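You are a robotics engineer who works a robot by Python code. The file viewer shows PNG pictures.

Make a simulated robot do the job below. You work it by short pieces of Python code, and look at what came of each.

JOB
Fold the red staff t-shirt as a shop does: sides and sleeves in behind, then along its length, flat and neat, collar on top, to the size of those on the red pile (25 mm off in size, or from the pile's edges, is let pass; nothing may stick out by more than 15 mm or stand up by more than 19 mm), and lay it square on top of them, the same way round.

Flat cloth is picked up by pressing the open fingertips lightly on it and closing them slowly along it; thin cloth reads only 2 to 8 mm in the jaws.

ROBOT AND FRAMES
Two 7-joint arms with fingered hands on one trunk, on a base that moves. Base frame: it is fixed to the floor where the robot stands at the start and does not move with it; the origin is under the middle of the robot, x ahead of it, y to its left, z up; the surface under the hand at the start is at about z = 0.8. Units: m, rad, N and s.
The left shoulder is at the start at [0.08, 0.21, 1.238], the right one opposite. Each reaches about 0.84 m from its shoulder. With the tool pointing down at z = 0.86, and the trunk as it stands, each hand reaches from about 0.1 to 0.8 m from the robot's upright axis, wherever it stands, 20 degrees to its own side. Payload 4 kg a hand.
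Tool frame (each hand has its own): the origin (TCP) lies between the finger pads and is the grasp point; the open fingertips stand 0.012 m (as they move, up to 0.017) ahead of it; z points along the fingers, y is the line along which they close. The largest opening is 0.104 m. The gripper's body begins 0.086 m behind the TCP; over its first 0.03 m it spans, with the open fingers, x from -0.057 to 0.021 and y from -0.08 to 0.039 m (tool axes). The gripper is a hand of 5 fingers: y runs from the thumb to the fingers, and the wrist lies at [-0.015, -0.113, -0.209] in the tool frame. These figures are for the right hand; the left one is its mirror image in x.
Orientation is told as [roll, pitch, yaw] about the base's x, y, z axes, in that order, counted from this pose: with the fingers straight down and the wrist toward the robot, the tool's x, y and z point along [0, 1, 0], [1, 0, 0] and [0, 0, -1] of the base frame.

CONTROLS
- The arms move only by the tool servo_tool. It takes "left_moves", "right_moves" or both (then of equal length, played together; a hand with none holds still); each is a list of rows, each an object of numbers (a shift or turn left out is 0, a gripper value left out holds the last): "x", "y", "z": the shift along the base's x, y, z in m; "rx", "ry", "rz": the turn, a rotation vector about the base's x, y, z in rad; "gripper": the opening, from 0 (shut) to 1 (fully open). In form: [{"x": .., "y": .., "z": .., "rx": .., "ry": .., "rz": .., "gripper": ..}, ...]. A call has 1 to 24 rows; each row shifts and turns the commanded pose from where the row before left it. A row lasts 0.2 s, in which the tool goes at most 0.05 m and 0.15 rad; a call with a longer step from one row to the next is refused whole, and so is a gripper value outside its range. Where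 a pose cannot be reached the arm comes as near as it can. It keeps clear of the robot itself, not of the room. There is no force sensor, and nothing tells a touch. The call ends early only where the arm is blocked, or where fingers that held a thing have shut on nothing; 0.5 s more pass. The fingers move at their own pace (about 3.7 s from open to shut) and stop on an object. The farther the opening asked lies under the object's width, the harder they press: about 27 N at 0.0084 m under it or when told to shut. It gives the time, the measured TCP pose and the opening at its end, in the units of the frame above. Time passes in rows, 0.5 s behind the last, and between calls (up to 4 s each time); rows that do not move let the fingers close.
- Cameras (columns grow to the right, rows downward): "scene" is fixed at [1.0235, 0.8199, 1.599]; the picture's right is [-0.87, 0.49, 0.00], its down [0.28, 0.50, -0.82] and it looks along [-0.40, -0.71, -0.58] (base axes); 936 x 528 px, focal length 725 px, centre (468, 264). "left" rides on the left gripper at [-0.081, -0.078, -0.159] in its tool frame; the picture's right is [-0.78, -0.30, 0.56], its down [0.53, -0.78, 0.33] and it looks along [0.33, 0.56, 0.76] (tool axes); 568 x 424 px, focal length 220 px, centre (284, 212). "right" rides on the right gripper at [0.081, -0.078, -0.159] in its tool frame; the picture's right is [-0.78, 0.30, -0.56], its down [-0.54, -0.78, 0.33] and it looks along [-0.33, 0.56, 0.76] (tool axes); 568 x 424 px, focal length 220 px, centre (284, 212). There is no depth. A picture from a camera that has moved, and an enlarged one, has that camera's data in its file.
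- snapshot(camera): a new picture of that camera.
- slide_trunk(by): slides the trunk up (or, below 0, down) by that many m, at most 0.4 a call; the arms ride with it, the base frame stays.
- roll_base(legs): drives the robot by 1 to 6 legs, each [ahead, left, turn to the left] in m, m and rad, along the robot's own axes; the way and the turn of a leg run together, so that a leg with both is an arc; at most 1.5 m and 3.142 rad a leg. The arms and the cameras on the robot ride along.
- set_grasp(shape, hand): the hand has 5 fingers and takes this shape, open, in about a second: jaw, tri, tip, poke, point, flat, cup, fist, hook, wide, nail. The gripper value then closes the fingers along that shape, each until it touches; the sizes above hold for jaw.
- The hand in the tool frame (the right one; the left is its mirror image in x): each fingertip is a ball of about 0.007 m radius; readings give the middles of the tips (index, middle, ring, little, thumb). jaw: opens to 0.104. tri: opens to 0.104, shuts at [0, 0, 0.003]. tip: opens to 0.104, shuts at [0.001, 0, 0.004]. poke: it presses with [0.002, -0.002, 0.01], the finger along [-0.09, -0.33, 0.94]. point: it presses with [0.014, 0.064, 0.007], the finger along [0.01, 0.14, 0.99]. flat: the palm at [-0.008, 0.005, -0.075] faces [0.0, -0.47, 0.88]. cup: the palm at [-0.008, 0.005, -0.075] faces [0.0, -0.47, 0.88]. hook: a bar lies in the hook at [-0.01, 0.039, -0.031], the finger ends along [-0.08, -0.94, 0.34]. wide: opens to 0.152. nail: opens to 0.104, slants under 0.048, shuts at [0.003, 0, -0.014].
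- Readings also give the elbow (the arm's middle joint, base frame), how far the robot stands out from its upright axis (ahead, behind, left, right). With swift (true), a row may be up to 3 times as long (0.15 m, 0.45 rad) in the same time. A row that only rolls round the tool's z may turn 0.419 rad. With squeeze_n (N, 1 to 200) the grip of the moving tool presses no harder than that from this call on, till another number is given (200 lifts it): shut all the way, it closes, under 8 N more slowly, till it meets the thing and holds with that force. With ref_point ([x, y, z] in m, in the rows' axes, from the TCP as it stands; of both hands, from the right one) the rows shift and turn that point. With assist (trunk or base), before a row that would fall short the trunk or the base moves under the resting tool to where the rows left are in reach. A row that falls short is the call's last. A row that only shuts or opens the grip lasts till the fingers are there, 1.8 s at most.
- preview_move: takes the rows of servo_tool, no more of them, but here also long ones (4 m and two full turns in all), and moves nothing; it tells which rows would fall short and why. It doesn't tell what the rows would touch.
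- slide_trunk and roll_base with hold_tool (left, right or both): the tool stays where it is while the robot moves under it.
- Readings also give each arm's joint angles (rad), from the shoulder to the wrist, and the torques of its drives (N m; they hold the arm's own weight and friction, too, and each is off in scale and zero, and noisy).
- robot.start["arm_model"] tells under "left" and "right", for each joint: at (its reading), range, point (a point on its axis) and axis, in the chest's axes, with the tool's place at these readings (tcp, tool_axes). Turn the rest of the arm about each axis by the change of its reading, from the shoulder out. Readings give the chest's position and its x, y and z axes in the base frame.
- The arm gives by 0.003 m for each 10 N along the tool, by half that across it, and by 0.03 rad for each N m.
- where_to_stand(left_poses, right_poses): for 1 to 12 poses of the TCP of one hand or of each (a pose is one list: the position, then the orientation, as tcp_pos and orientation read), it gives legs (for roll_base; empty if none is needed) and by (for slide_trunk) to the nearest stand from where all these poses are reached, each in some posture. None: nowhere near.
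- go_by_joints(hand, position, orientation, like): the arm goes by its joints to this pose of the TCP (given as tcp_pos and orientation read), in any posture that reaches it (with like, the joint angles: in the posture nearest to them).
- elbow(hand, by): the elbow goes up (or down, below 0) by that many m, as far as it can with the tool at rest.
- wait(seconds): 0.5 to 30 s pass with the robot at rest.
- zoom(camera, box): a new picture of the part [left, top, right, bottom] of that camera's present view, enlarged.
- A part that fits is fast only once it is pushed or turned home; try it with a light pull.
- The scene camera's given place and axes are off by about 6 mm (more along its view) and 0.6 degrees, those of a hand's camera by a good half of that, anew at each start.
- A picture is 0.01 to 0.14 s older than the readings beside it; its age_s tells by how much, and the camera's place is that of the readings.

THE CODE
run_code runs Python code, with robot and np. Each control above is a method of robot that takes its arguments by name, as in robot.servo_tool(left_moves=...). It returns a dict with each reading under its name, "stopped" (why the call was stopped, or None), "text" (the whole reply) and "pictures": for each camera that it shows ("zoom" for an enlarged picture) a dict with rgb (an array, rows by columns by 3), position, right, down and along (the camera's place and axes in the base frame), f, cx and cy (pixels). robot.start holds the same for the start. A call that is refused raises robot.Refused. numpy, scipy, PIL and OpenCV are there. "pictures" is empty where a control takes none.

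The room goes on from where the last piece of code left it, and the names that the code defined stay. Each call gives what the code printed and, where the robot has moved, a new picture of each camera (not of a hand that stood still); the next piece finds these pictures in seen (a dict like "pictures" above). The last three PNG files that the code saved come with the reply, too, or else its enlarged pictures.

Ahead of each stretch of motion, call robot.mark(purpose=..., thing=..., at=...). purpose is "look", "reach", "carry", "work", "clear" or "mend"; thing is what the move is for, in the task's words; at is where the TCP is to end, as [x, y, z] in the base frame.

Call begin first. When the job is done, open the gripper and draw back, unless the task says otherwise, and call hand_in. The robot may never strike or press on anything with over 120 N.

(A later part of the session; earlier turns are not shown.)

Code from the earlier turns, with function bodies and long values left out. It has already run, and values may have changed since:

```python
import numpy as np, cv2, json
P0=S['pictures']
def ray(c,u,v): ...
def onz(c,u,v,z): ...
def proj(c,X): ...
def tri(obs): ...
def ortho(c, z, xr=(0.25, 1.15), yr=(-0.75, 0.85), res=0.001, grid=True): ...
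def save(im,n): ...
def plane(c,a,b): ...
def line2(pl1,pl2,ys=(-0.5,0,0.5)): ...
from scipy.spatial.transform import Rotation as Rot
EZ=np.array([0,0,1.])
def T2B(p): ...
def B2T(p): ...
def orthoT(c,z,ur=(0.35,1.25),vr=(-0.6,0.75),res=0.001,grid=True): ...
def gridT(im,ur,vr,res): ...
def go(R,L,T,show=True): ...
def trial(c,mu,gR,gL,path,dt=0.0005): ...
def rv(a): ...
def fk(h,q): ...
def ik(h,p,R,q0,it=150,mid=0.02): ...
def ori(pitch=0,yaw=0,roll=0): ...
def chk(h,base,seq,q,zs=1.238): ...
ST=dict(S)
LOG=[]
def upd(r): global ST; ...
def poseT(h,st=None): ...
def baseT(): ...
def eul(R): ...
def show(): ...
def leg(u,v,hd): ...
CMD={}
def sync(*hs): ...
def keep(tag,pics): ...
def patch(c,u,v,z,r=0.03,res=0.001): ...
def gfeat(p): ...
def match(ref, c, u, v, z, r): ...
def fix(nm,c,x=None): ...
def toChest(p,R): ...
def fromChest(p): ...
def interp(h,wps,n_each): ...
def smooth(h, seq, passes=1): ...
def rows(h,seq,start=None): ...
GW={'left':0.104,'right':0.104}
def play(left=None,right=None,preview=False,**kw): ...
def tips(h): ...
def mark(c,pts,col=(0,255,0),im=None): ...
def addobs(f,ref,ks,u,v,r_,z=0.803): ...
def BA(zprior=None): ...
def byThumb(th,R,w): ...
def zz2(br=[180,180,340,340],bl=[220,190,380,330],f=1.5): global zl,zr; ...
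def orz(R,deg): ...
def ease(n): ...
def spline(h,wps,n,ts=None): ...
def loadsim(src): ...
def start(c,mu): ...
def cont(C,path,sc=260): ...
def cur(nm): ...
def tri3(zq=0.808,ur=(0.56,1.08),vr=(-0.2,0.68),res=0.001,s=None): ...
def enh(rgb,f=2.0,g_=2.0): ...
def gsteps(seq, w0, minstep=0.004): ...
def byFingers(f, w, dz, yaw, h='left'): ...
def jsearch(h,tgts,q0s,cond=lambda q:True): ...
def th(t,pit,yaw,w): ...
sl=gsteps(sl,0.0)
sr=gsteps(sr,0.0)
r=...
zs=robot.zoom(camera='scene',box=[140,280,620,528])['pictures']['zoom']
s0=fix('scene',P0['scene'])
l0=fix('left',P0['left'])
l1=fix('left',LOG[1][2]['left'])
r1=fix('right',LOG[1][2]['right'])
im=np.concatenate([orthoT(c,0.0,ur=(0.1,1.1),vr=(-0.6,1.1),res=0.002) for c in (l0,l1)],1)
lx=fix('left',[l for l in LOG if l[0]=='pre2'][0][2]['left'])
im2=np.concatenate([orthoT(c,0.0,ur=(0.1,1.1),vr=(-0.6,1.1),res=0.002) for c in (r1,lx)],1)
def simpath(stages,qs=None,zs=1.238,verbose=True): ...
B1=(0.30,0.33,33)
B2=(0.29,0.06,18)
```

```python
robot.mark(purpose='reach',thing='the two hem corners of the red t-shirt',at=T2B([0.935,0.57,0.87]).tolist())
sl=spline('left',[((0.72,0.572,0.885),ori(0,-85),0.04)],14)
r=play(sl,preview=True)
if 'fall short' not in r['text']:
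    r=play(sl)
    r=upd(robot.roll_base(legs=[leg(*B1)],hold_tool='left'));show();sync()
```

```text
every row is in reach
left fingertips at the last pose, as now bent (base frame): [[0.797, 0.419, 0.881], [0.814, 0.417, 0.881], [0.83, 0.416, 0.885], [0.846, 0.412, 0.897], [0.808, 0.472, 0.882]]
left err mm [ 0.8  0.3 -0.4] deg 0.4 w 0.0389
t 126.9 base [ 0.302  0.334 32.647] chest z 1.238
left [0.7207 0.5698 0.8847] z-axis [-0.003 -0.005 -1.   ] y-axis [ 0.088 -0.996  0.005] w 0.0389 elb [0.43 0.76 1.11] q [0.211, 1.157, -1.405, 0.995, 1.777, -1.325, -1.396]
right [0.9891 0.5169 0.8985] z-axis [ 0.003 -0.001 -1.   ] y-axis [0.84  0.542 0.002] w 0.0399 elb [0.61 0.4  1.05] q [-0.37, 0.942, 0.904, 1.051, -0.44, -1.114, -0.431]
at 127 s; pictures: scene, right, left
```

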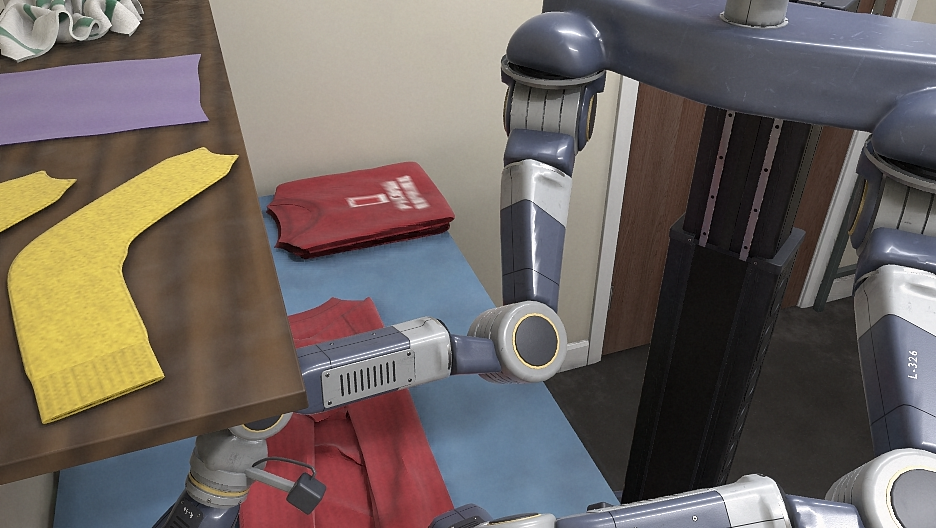

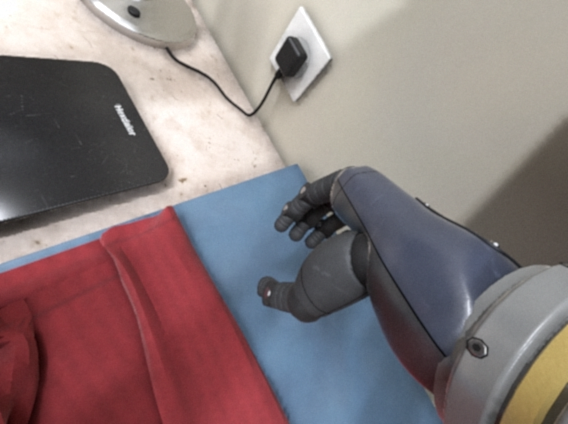

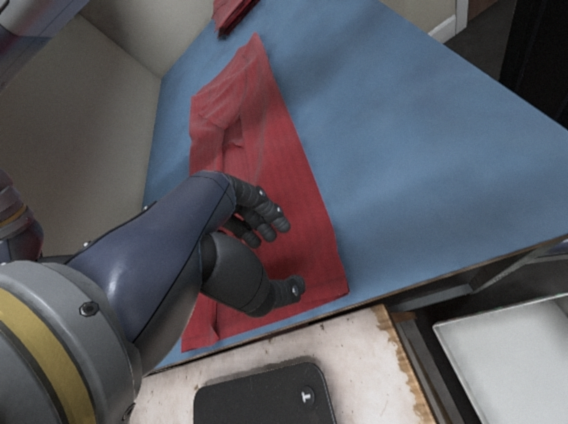

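```python
keep('hem3',seen)
cl,cr=fix('left',seen['left']),fix('right',seen['right'])
a=enh(orthoT(cl,0.805,ur=(0.65,1.02),vr=(0.4,0.66),res=0.0004),1,1);b=enh(orthoT(cr,0.805,ur=(0.65,1.02),vr=(0.4,0.66),res=0.0004),1,1)
save(np.concatenate([a,b],1),'o.png')
zl=robot.zoom(camera='left',box=[160,250,380,390])['pictures']['zoom'];zr=robot.zoom(camera='right',box=[0,180,260,380])['pictures']['zoom']
save(np.concatenate([enh(zl['rgb'],1.6,1),enh(zr['rgb'],1.6,1)],1),'z1.png')
```

```text
at 127 s; pictures: o.png, z1.png
```

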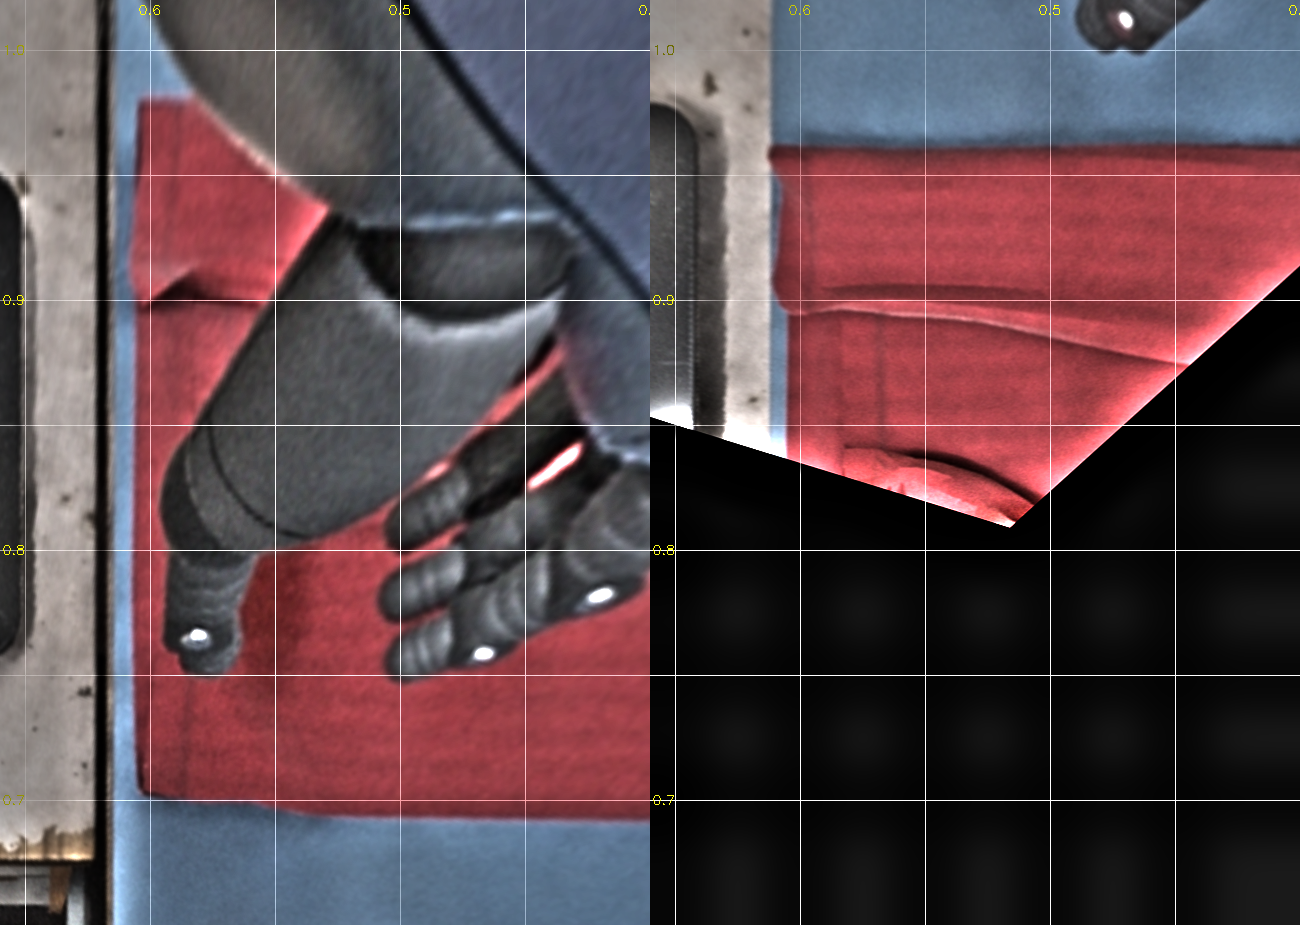

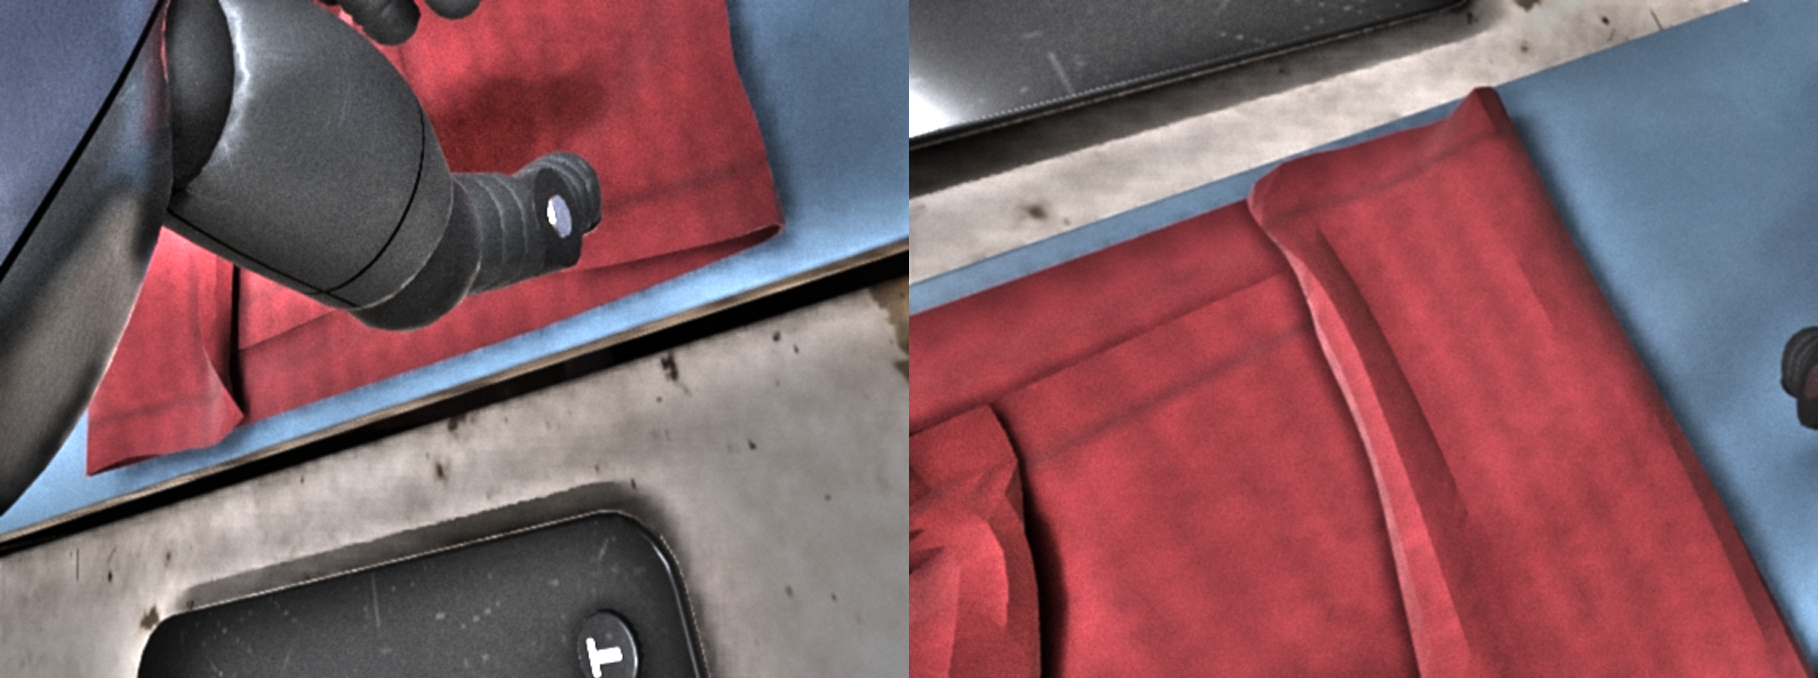

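```python
robot.mark(purpose='reach',thing='the two hem corners of the red t-shirt',at=T2B([0.932,0.571,0.814]).tolist())
sl=gsteps(spline('left',[((0.723,0.569,0.845),ori(0.5,-88),0.044),((0.723,0.568,0.8135),None,None)],15,[2,3.2]),GW['left'])
sr=gsteps(spline('right',[((0.934,0.569,0.85),ori(0.5,86),0.044),((0.932,0.570,0.8135),ori(0.5,88),None)],15,[2,3.2]),GW['right'])
r=play(sl,sr,preview=True)
if 'fall short' not in r['text']: r=play(sl,sr);show();print(tips('left').round(4),tips('right').round(4),sep='\n');zz2(br=[170,170,350,340],bl=[220,170,400,340])
```

```text
every row is in reach
left fingertips at the last pose, as now bent (base frame): [[0.797, 0.415, 0.81], [0.814, 0.413, 0.81], [0.83, 0.411, 0.814], [0.845, 0.406, 0.826], [0.811, 0.468, 0.811]]
right fingertips at the last pose, as now bent (base frame): [[1.013, 0.436, 0.81], [1.029, 0.433, 0.81], [1.046, 0.43, 0.814], [1.061, 0.428, 0.826], [1.007, 0.381, 0.81]]
left err mm [ 0.1 -0.8  1.1] deg 0.2 w 0.0397
right err mm [ 0.5 -0.1  1.7] deg 0.3 w 0.0405
t 130.3 base [ 0.302  0.334 32.647] chest z 1.2381
left [0.7231 0.5672 0.8146] z-axis [-0.002 -0.012 -1.   ] y-axis [ 0.035 -0.999  0.012] w 0.0397 elb [0.44 0.73 1.09] q [0.108, 1.052, -1.382, 0.777, 1.752, -1.293, -1.609]
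right [0.9325 0.5699 0.8152] z-axis [-0.003  0.007 -1.   ] y-axis [0.038 0.999 0.007] w 0.0405 elb [0.66 0.37 1.06] q [-0.138, 0.984, 0.789, 0.545, 0.009, -1.215, -1.381]
[[0.7178 0.5403 0.8103]
 [0.7353 0.5409 0.8108]
 [0.7515 0.5406 0.8142]
 [0.7668 0.5395 0.8269]
 [0.7234 0.5941 0.8118]]
[[0.9275 0.597  0.8111]
 [0.9445 0.5967 0.8115]
 [0.9608 0.5955 0.815 ]
 [0.9758 0.5976 0.8271]
 [0.9313 0.5415 0.8117]]
at 130 s; pictures: scene, right, left, z1.png
```

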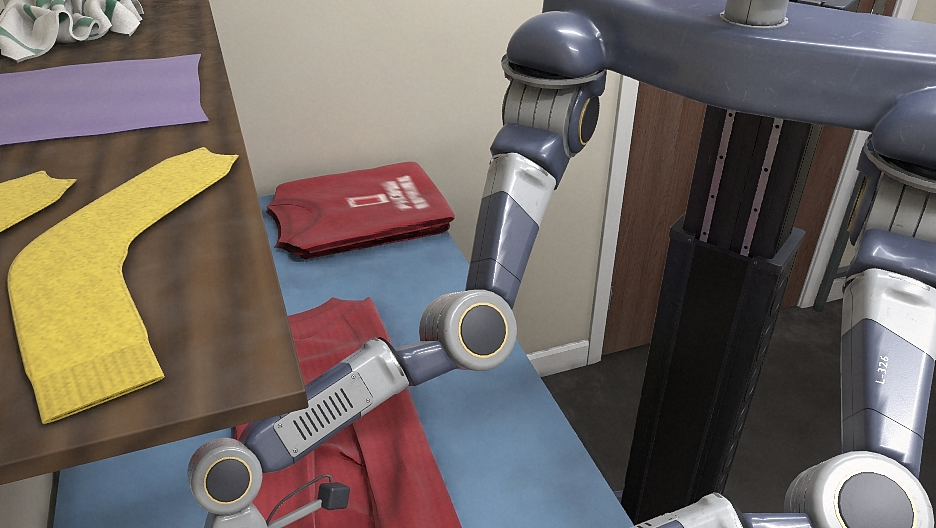

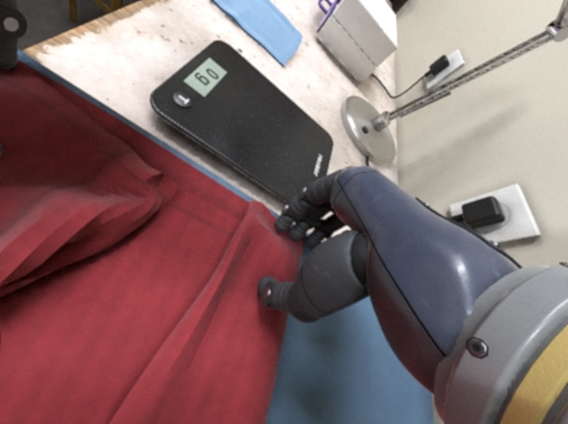

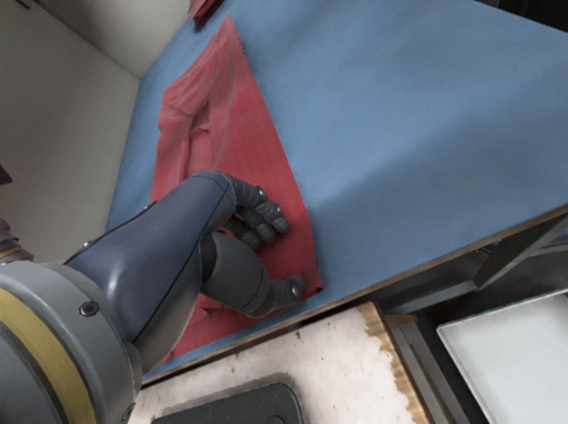

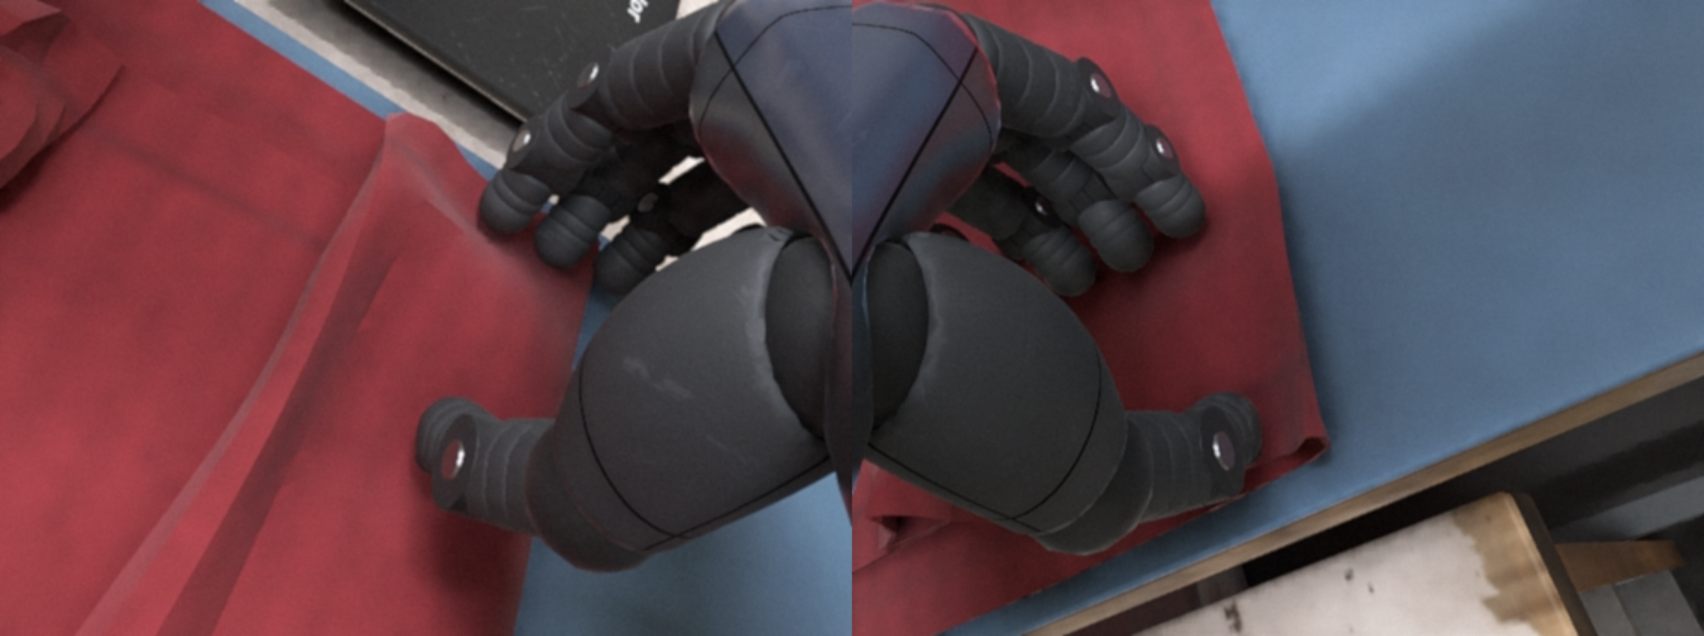

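```python
def pinch(h,d,w0,press=0.001,n=7):
    p0=CMD[h][0]-[0,0,press];d=np.array(d,float);GW[h]=w0
    return interp(h,[(p0,None,w0),(p0+d*(w0-0.012)/2,None,0.012),(p0+d*(w0-0.006)/2,None,0.0),(p0+d*(w0-0.004)/2,None,0.0),(None,None,None)],[1,n,1,1,3])
sl=pinch('left',[0,-1,0],0.04);sr=pinch('right',[0,-1,0],0.04)
r=play(sl,sr,squeeze_n=14);print(ST['left_fingertips'],ST['right_fingertips'],sep='\n');zz2(br=[170,170,350,340],bl=[220,170,400,340])
```

```text
left err mm [ 0.2 -0.9  1.4] deg 0.2 w 0.0124
right err mm [ 0.1 -0.2  0.8] deg 0.3 w 0.0118
[[-0.0058, 0.0108, 0.0032], [0.0096, 0.0112, 0.0032], [0.0271, 0.0076, -0.0007], [0.0429, 0.0098, -0.0119], [-0.001, -0.0047, -0.0006]]
[[0.0059, 0.0119, 0.0042], [-0.0111, 0.0121, 0.003], [-0.0276, 0.0067, -0.0001], [-0.0427, 0.0089, -0.0129], [0.0021, -0.0053, -0.0001]]
at 133 s; pictures: scene, right, left, z1.png
```

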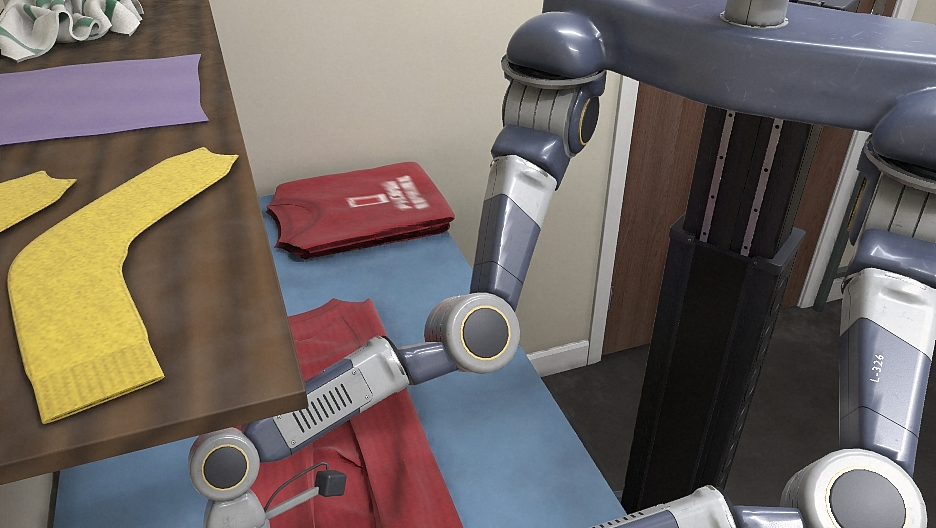

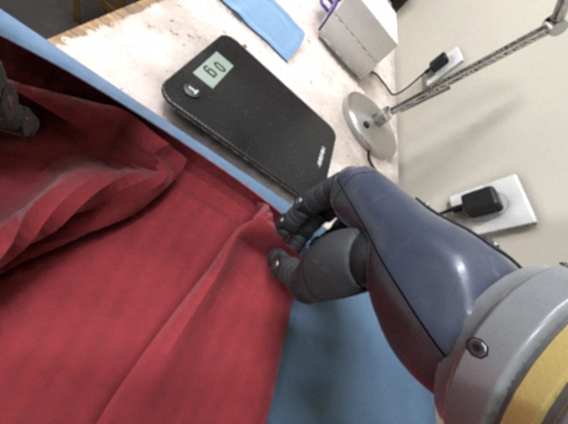

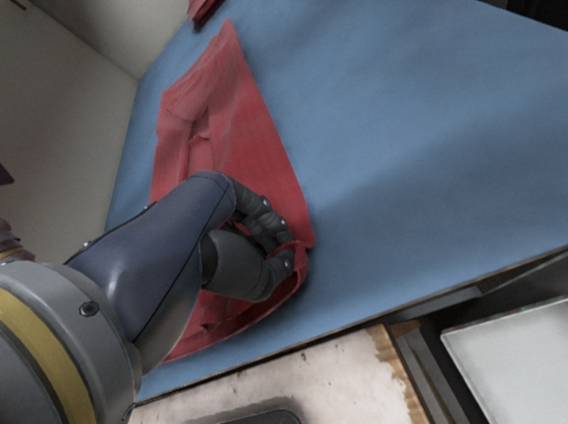

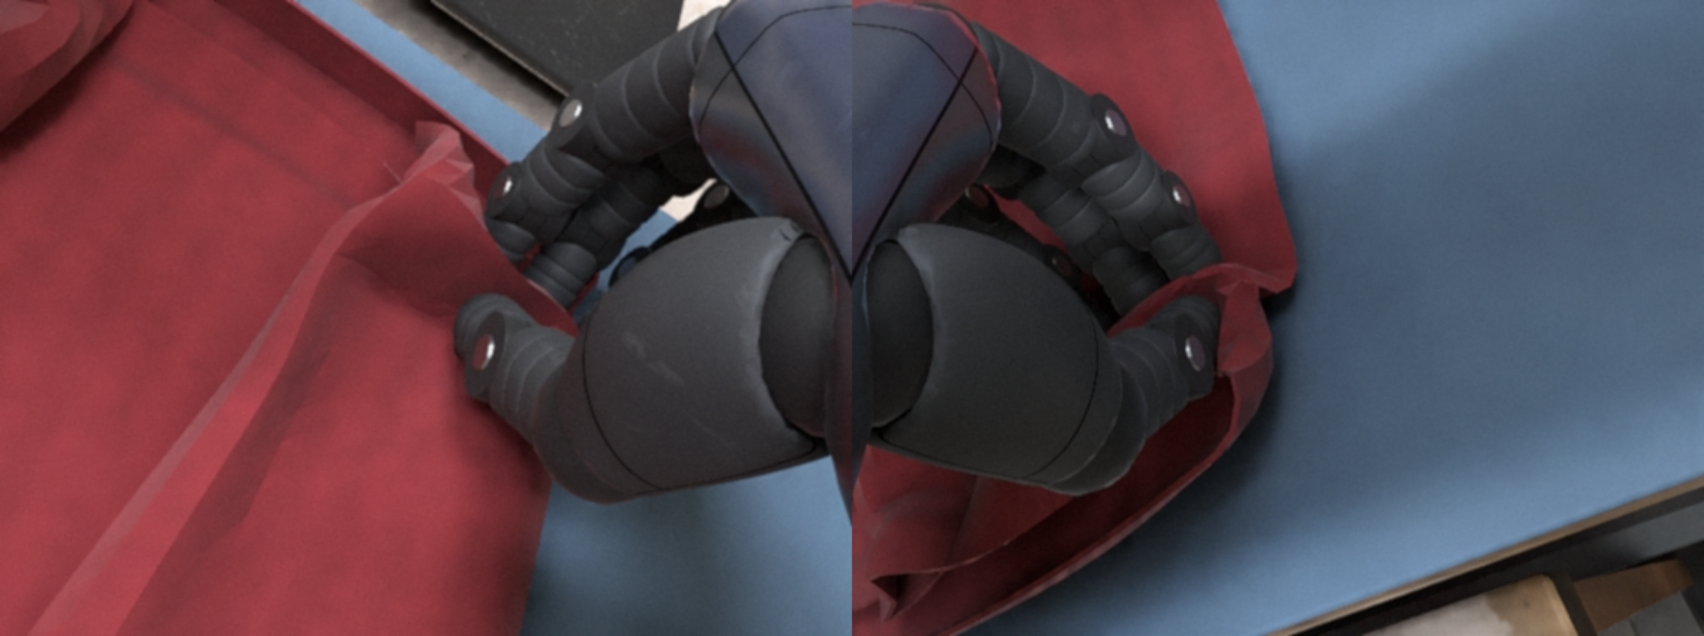

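```python
robot.mark(purpose='work',thing='red t-shirt: fold the hem up to the collar',at=T2B([0.927,0.29,1.065]).tolist())
sl=spline('left',[((0.723,0.532,0.878),ori(2,-88),None),((0.721,0.468,0.982),ori(5,-86),None),((0.719,0.38,1.045),ori(7,-84),None),((0.717,0.29,1.065),ori(8,-82),None)],22,[0.9,2,3,4])
sr=spline('right',[((0.932,0.533,0.878),ori(12,87),None),((0.931,0.468,0.982),ori(34,84),None),((0.929,0.38,1.045),ori(47,81),None),((0.927,0.29,1.065),ori(52,78),None)],22,[0.9,2,3,4])
r=play(sl,sr,preview=True)
if 'fall short' not in r['text']: r=play(sl,sr);show()
```

```text
left hand would fall short: row 13 (row 13: the arm would meet the other arm; short by 0.012 m and 0.0 rad; another posture of the arm reaches the last pose; with assist the robot looks for a place from which the rows are in reach)
left fingertips at the last pose, as now bent (base frame): [[0.748, 0.157, 1.064], [0.764, 0.156, 1.064], [0.782, 0.159, 1.067], [0.798, 0.158, 1.079], [0.754, 0.173, 1.065]]
right fingertips at the last pose, as now bent (base frame): [[0.96, 0.145, 1.072], [0.976, 0.138, 1.073], [0.99, 0.127, 1.071], [1.001, 0.114, 1.08], [0.959, 0.131, 1.061]]
at 133 s; pictures: scene
```

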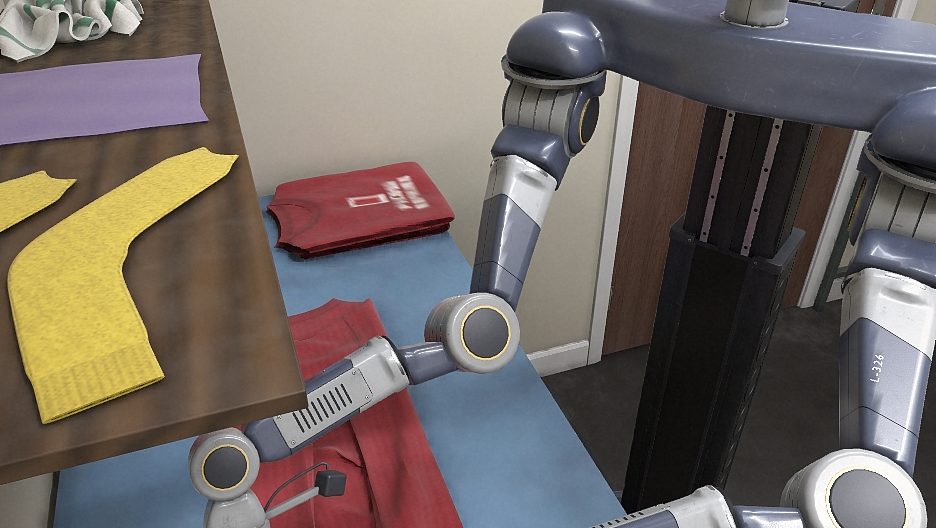

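```python
r=upd(robot.elbow(hand='right',by=-0.1));print(r['text'][:300]);show()
r=play(sl,sr,preview=True)
```

```text
clock: 134.4
left_tcp_pos: [0.8038, 0.4221, 0.814]
left_orientation: [-0.004, -0.01, -1.702]
left_grip_width: 0.0122
left_shape: jaw
left_fingertips: [[-0.0058, 0.0108, 0.0032], [0.0106, 0.0104, 0.0023], [0.0271, 0.0076, -0.0007], [0.0429, 0.0098, -0.0119], [-0.001, -0.0047, -0.0006]]
left_joint ang
t 134.4 base [ 0.302  0.334 32.647] chest z 1.2377
left [0.7231 0.549  0.814 ] z-axis [-0.004 -0.01  -1.   ] y-axis [ 0.035 -0.999  0.01 ] w 0.0122 elb [0.45 0.73 1.09] q [0.091, 1.056, -1.414, 0.806, 1.768, -1.257, -1.567]
right [0.9328 0.5515 0.8135] z-axis [-0.003  0.009 -1.   ] y-axis [0.038 0.999 0.009] w 0.0116 elb [0.66 0.34 1.04] q [-0.063, 0.906, 0.527, 0.616, 0.23, -1.255, -1.333]
every row is in reach
left fingertips at the last pose, as now bent (base frame): [[0.748, 0.157, 1.064], [0.765, 0.156, 1.064], [0.782, 0.159, 1.067], [0.798, 0.158, 1.079], [0.754, 0.173, 1.065]]
right fingertips at the last pose, as now bent (base frame): [[0.96, 0.145, 1.072], [0.976, 0.138, 1.073], [0.99, 0.127, 1.071], [1.001, 0.114, 1.08], [0.959, 0.131, 1.061]]
at 135 s; pictures: scene
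```

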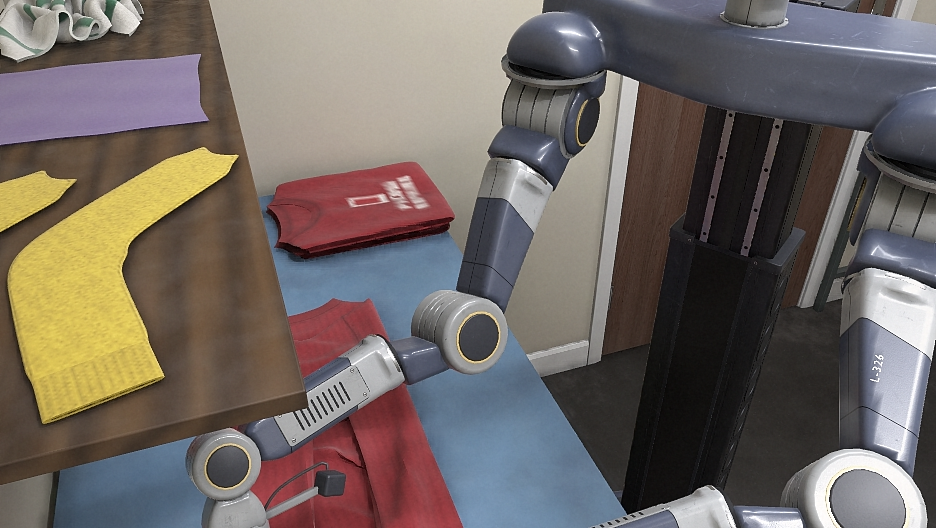

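```python
r=play(sl,sr);show()
```

```text
left err mm [0.2 0.4 1.1] deg 0.3 w 0.0068
right err mm [-0.1 -0.1  0.4] deg 0.2 w 0.0073
t 140.3 base [ 0.302  0.334 32.647] chest z 1.2381
left [0.7172 0.2904 1.0661] z-axis [ 0.022 -0.143 -0.99 ] y-axis [ 0.138 -0.98   0.144] w 0.0068 elb [0.53 0.67 1.19] q [-0.251, 1.436, -1.295, 1.21, 1.792, -1.119, -0.648]
right [0.9269 0.2899 1.0654] z-axis [ 0.163  0.77  -0.617] y-axis [0.13  0.603 0.787] w 0.0073 elb [0.65 0.21 0.99] q [0.59, 0.677, 0.517, 1.304, 1.332, -1.894, -1.234]
at 140 s; pictures: scene, right, left
```

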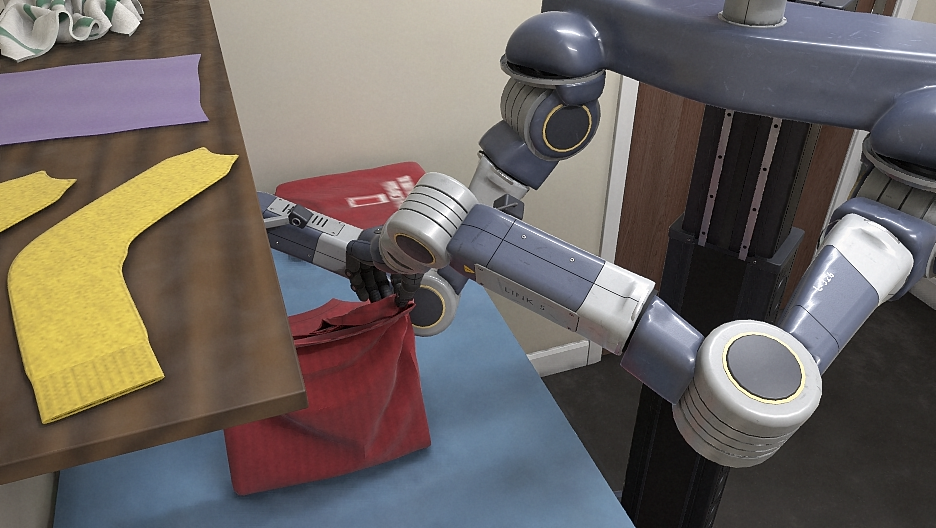

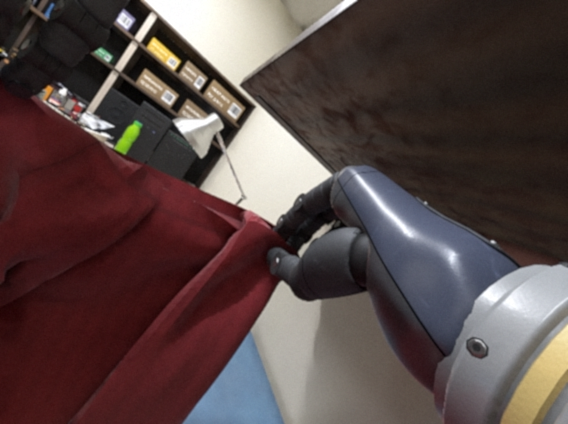

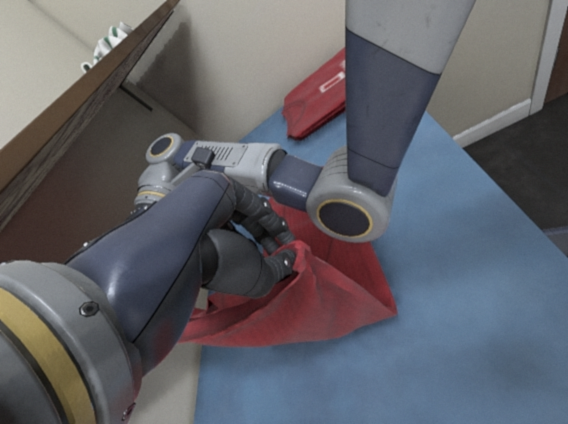

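```python
cS=fix('scene',seen['scene']);print([B2T(onz(cS,*px,0.808)).round(3) for px in ((236,494),(330,474),(430,447))])
B2=(0.29,0.06,20)
r=upd(robot.roll_base(legs=[leg(*B2)],hold_tool='both'));show();sync()
```

```text
[array([0.957, 0.299, 0.808]), array([0.834, 0.308, 0.808]), array([0.693, 0.31 , 0.808])]
t 146.7 base [ 0.284  0.063 20.214] chest z 1.2376
left [0.7141 0.2971 1.066 ] z-axis [ 0.019 -0.136 -0.99 ] y-axis [ 0.138 -0.981  0.138] w 0.0068 elb [0.44 0.54 1.16] q [0.609, 1.34, -1.187, 1.354, 1.943, -1.503, -1.045]
right [0.9244 0.2975 1.065 ] z-axis [ 0.163  0.767 -0.62 ] y-axis [0.134 0.605 0.785] w 0.0073 elb [ 0.61 -0.    1.01] q [-0.145, 0.799, 0.278, 1.042, 1.225, -1.129, -1.285]
at 147 s; pictures: scene, right, left
```

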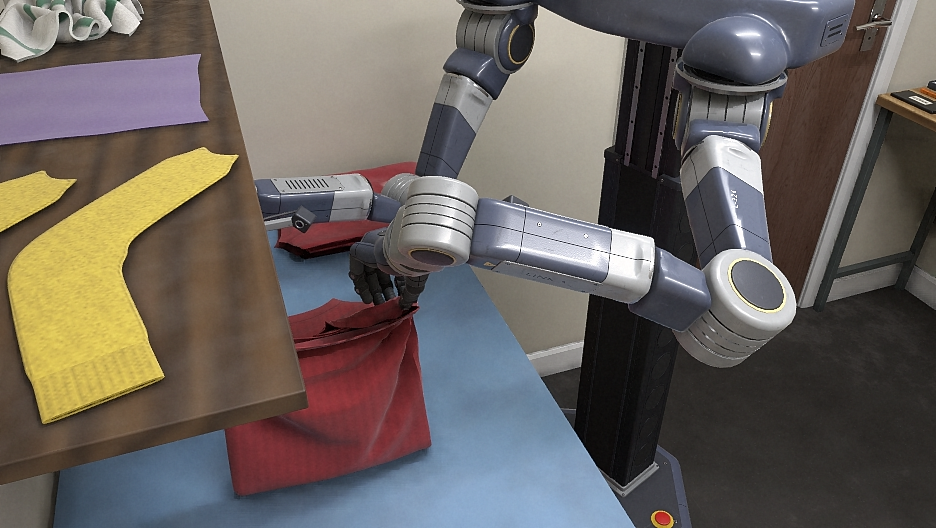

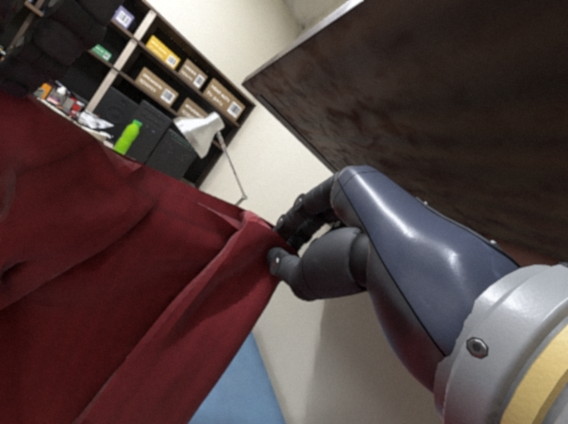

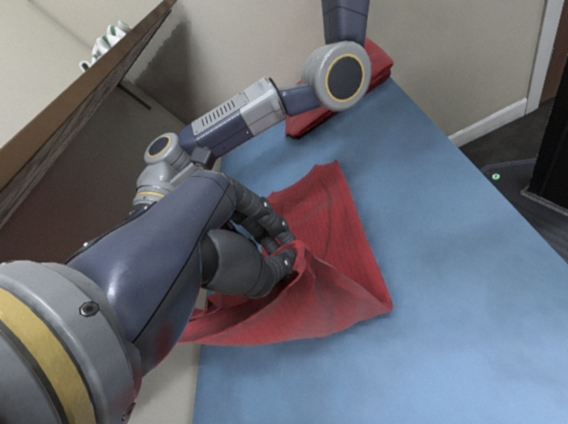

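```python
robot.mark(purpose='work',thing='red t-shirt: fold the hem up to the collar',at=T2B([0.924,0.035,0.868]).tolist())
sl=spline('left',[((0.715,0.195,1.053),ori(4,-84),None),((0.714,0.108,0.998),ori(-2,-86),None),((0.713,0.055,0.928),ori(-8,-88),None),((0.713,0.036,0.868),ori(-12,-88),None)],20,[1,2,2.9,3.7])
sr=spline('right',[((0.926,0.195,1.053),ori(50,79),None),((0.925,0.108,0.998),ori(42,82),None),((0.924,0.055,0.928),ori(32,85),None),((0.924,0.036,0.868),ori(26,87),None)],20,[1,2,2.9,3.7])
r=play(sl,sr,preview=True)
if 'fall short' not in r['text']: r=play(sl,sr);show()
```

```text
every row is in reach
left fingertips at the last pose, as now bent (base frame): [[0.702, -0.093, 0.862], [0.719, -0.096, 0.863], [0.735, -0.093, 0.866], [0.749, -0.099, 0.878], [0.709, -0.08, 0.868]]
right fingertips at the last pose, as now bent (base frame): [[0.914, -0.105, 0.869], [0.93, -0.11, 0.869], [0.944, -0.119, 0.87], [0.958, -0.127, 0.882], [0.914, -0.121, 0.865]]
left err mm [-0.1 -1.3 -0.1] deg 0.3 w 0.0064
right err mm [ 0.3 -2.  -0.3] deg 0.2 w 0.0045
t 151.6 base [ 0.284  0.063 20.214] chest z 1.2371
left [0.7129 0.0347 0.8679] z-axis [-0.006  0.208 -0.978] y-axis [ 0.029 -0.978 -0.208] w 0.0064 elb [0.56 0.36 1.14] q [-0.187, 1.223, -1.557, 1.091, 1.524, -1.07, -0.681]
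right [0.9243 0.034  0.8677] z-axis [ 0.023  0.438 -0.899] y-axis [0.05  0.897 0.439] w 0.0045 elb [ 0.63 -0.11  1.01] q [0.4, 0.775, 0.159, 0.733, 0.983, -1.628, -1.679]
at 152 s; pictures: scene, right, left
```

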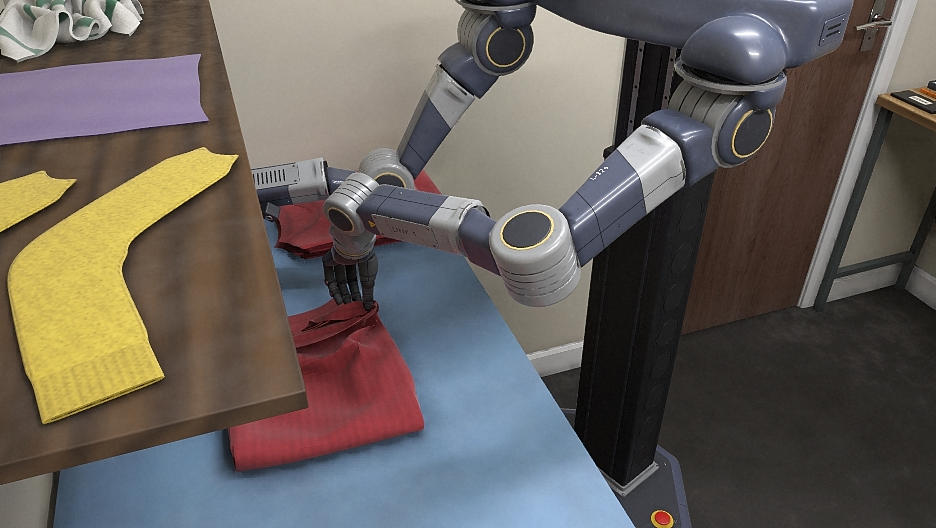

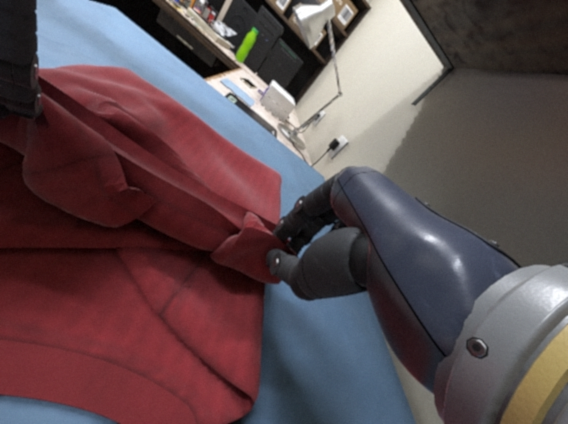

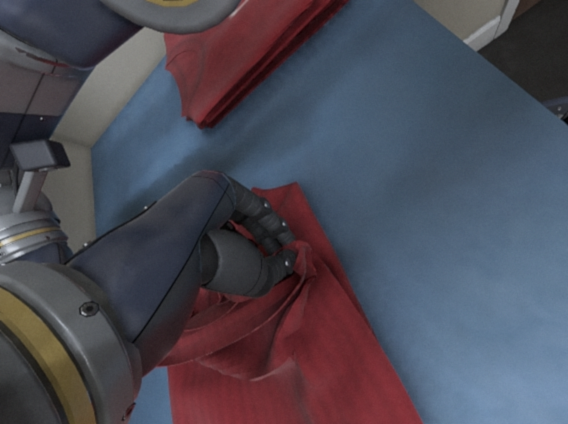

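```python
keep('len1',seen)
zs=robot.zoom(camera='scene',box=[200,280,480,490])['pictures']['zoom'];save(enh(zs['rgb'],1.8,0.7),'z2.png')
tri3(s=zs,ur=(0.62,1.02),vr=(-0.15,0.35),zq=0.812,res=0.0007)
zr=robot.zoom(camera='right',box=[0,50,330,330])['pictures']['zoom'];zl=robot.zoom(camera='left',box=[140,170,430,424])['pictures']['zoom']
save(np.concatenate([enh(zr['rgb'],1.6,1),enh(zl['rgb'],1.6,1)],1),'z1.png')
```

```text
at 158 s; pictures: z2.png, o.png, z1.png
```

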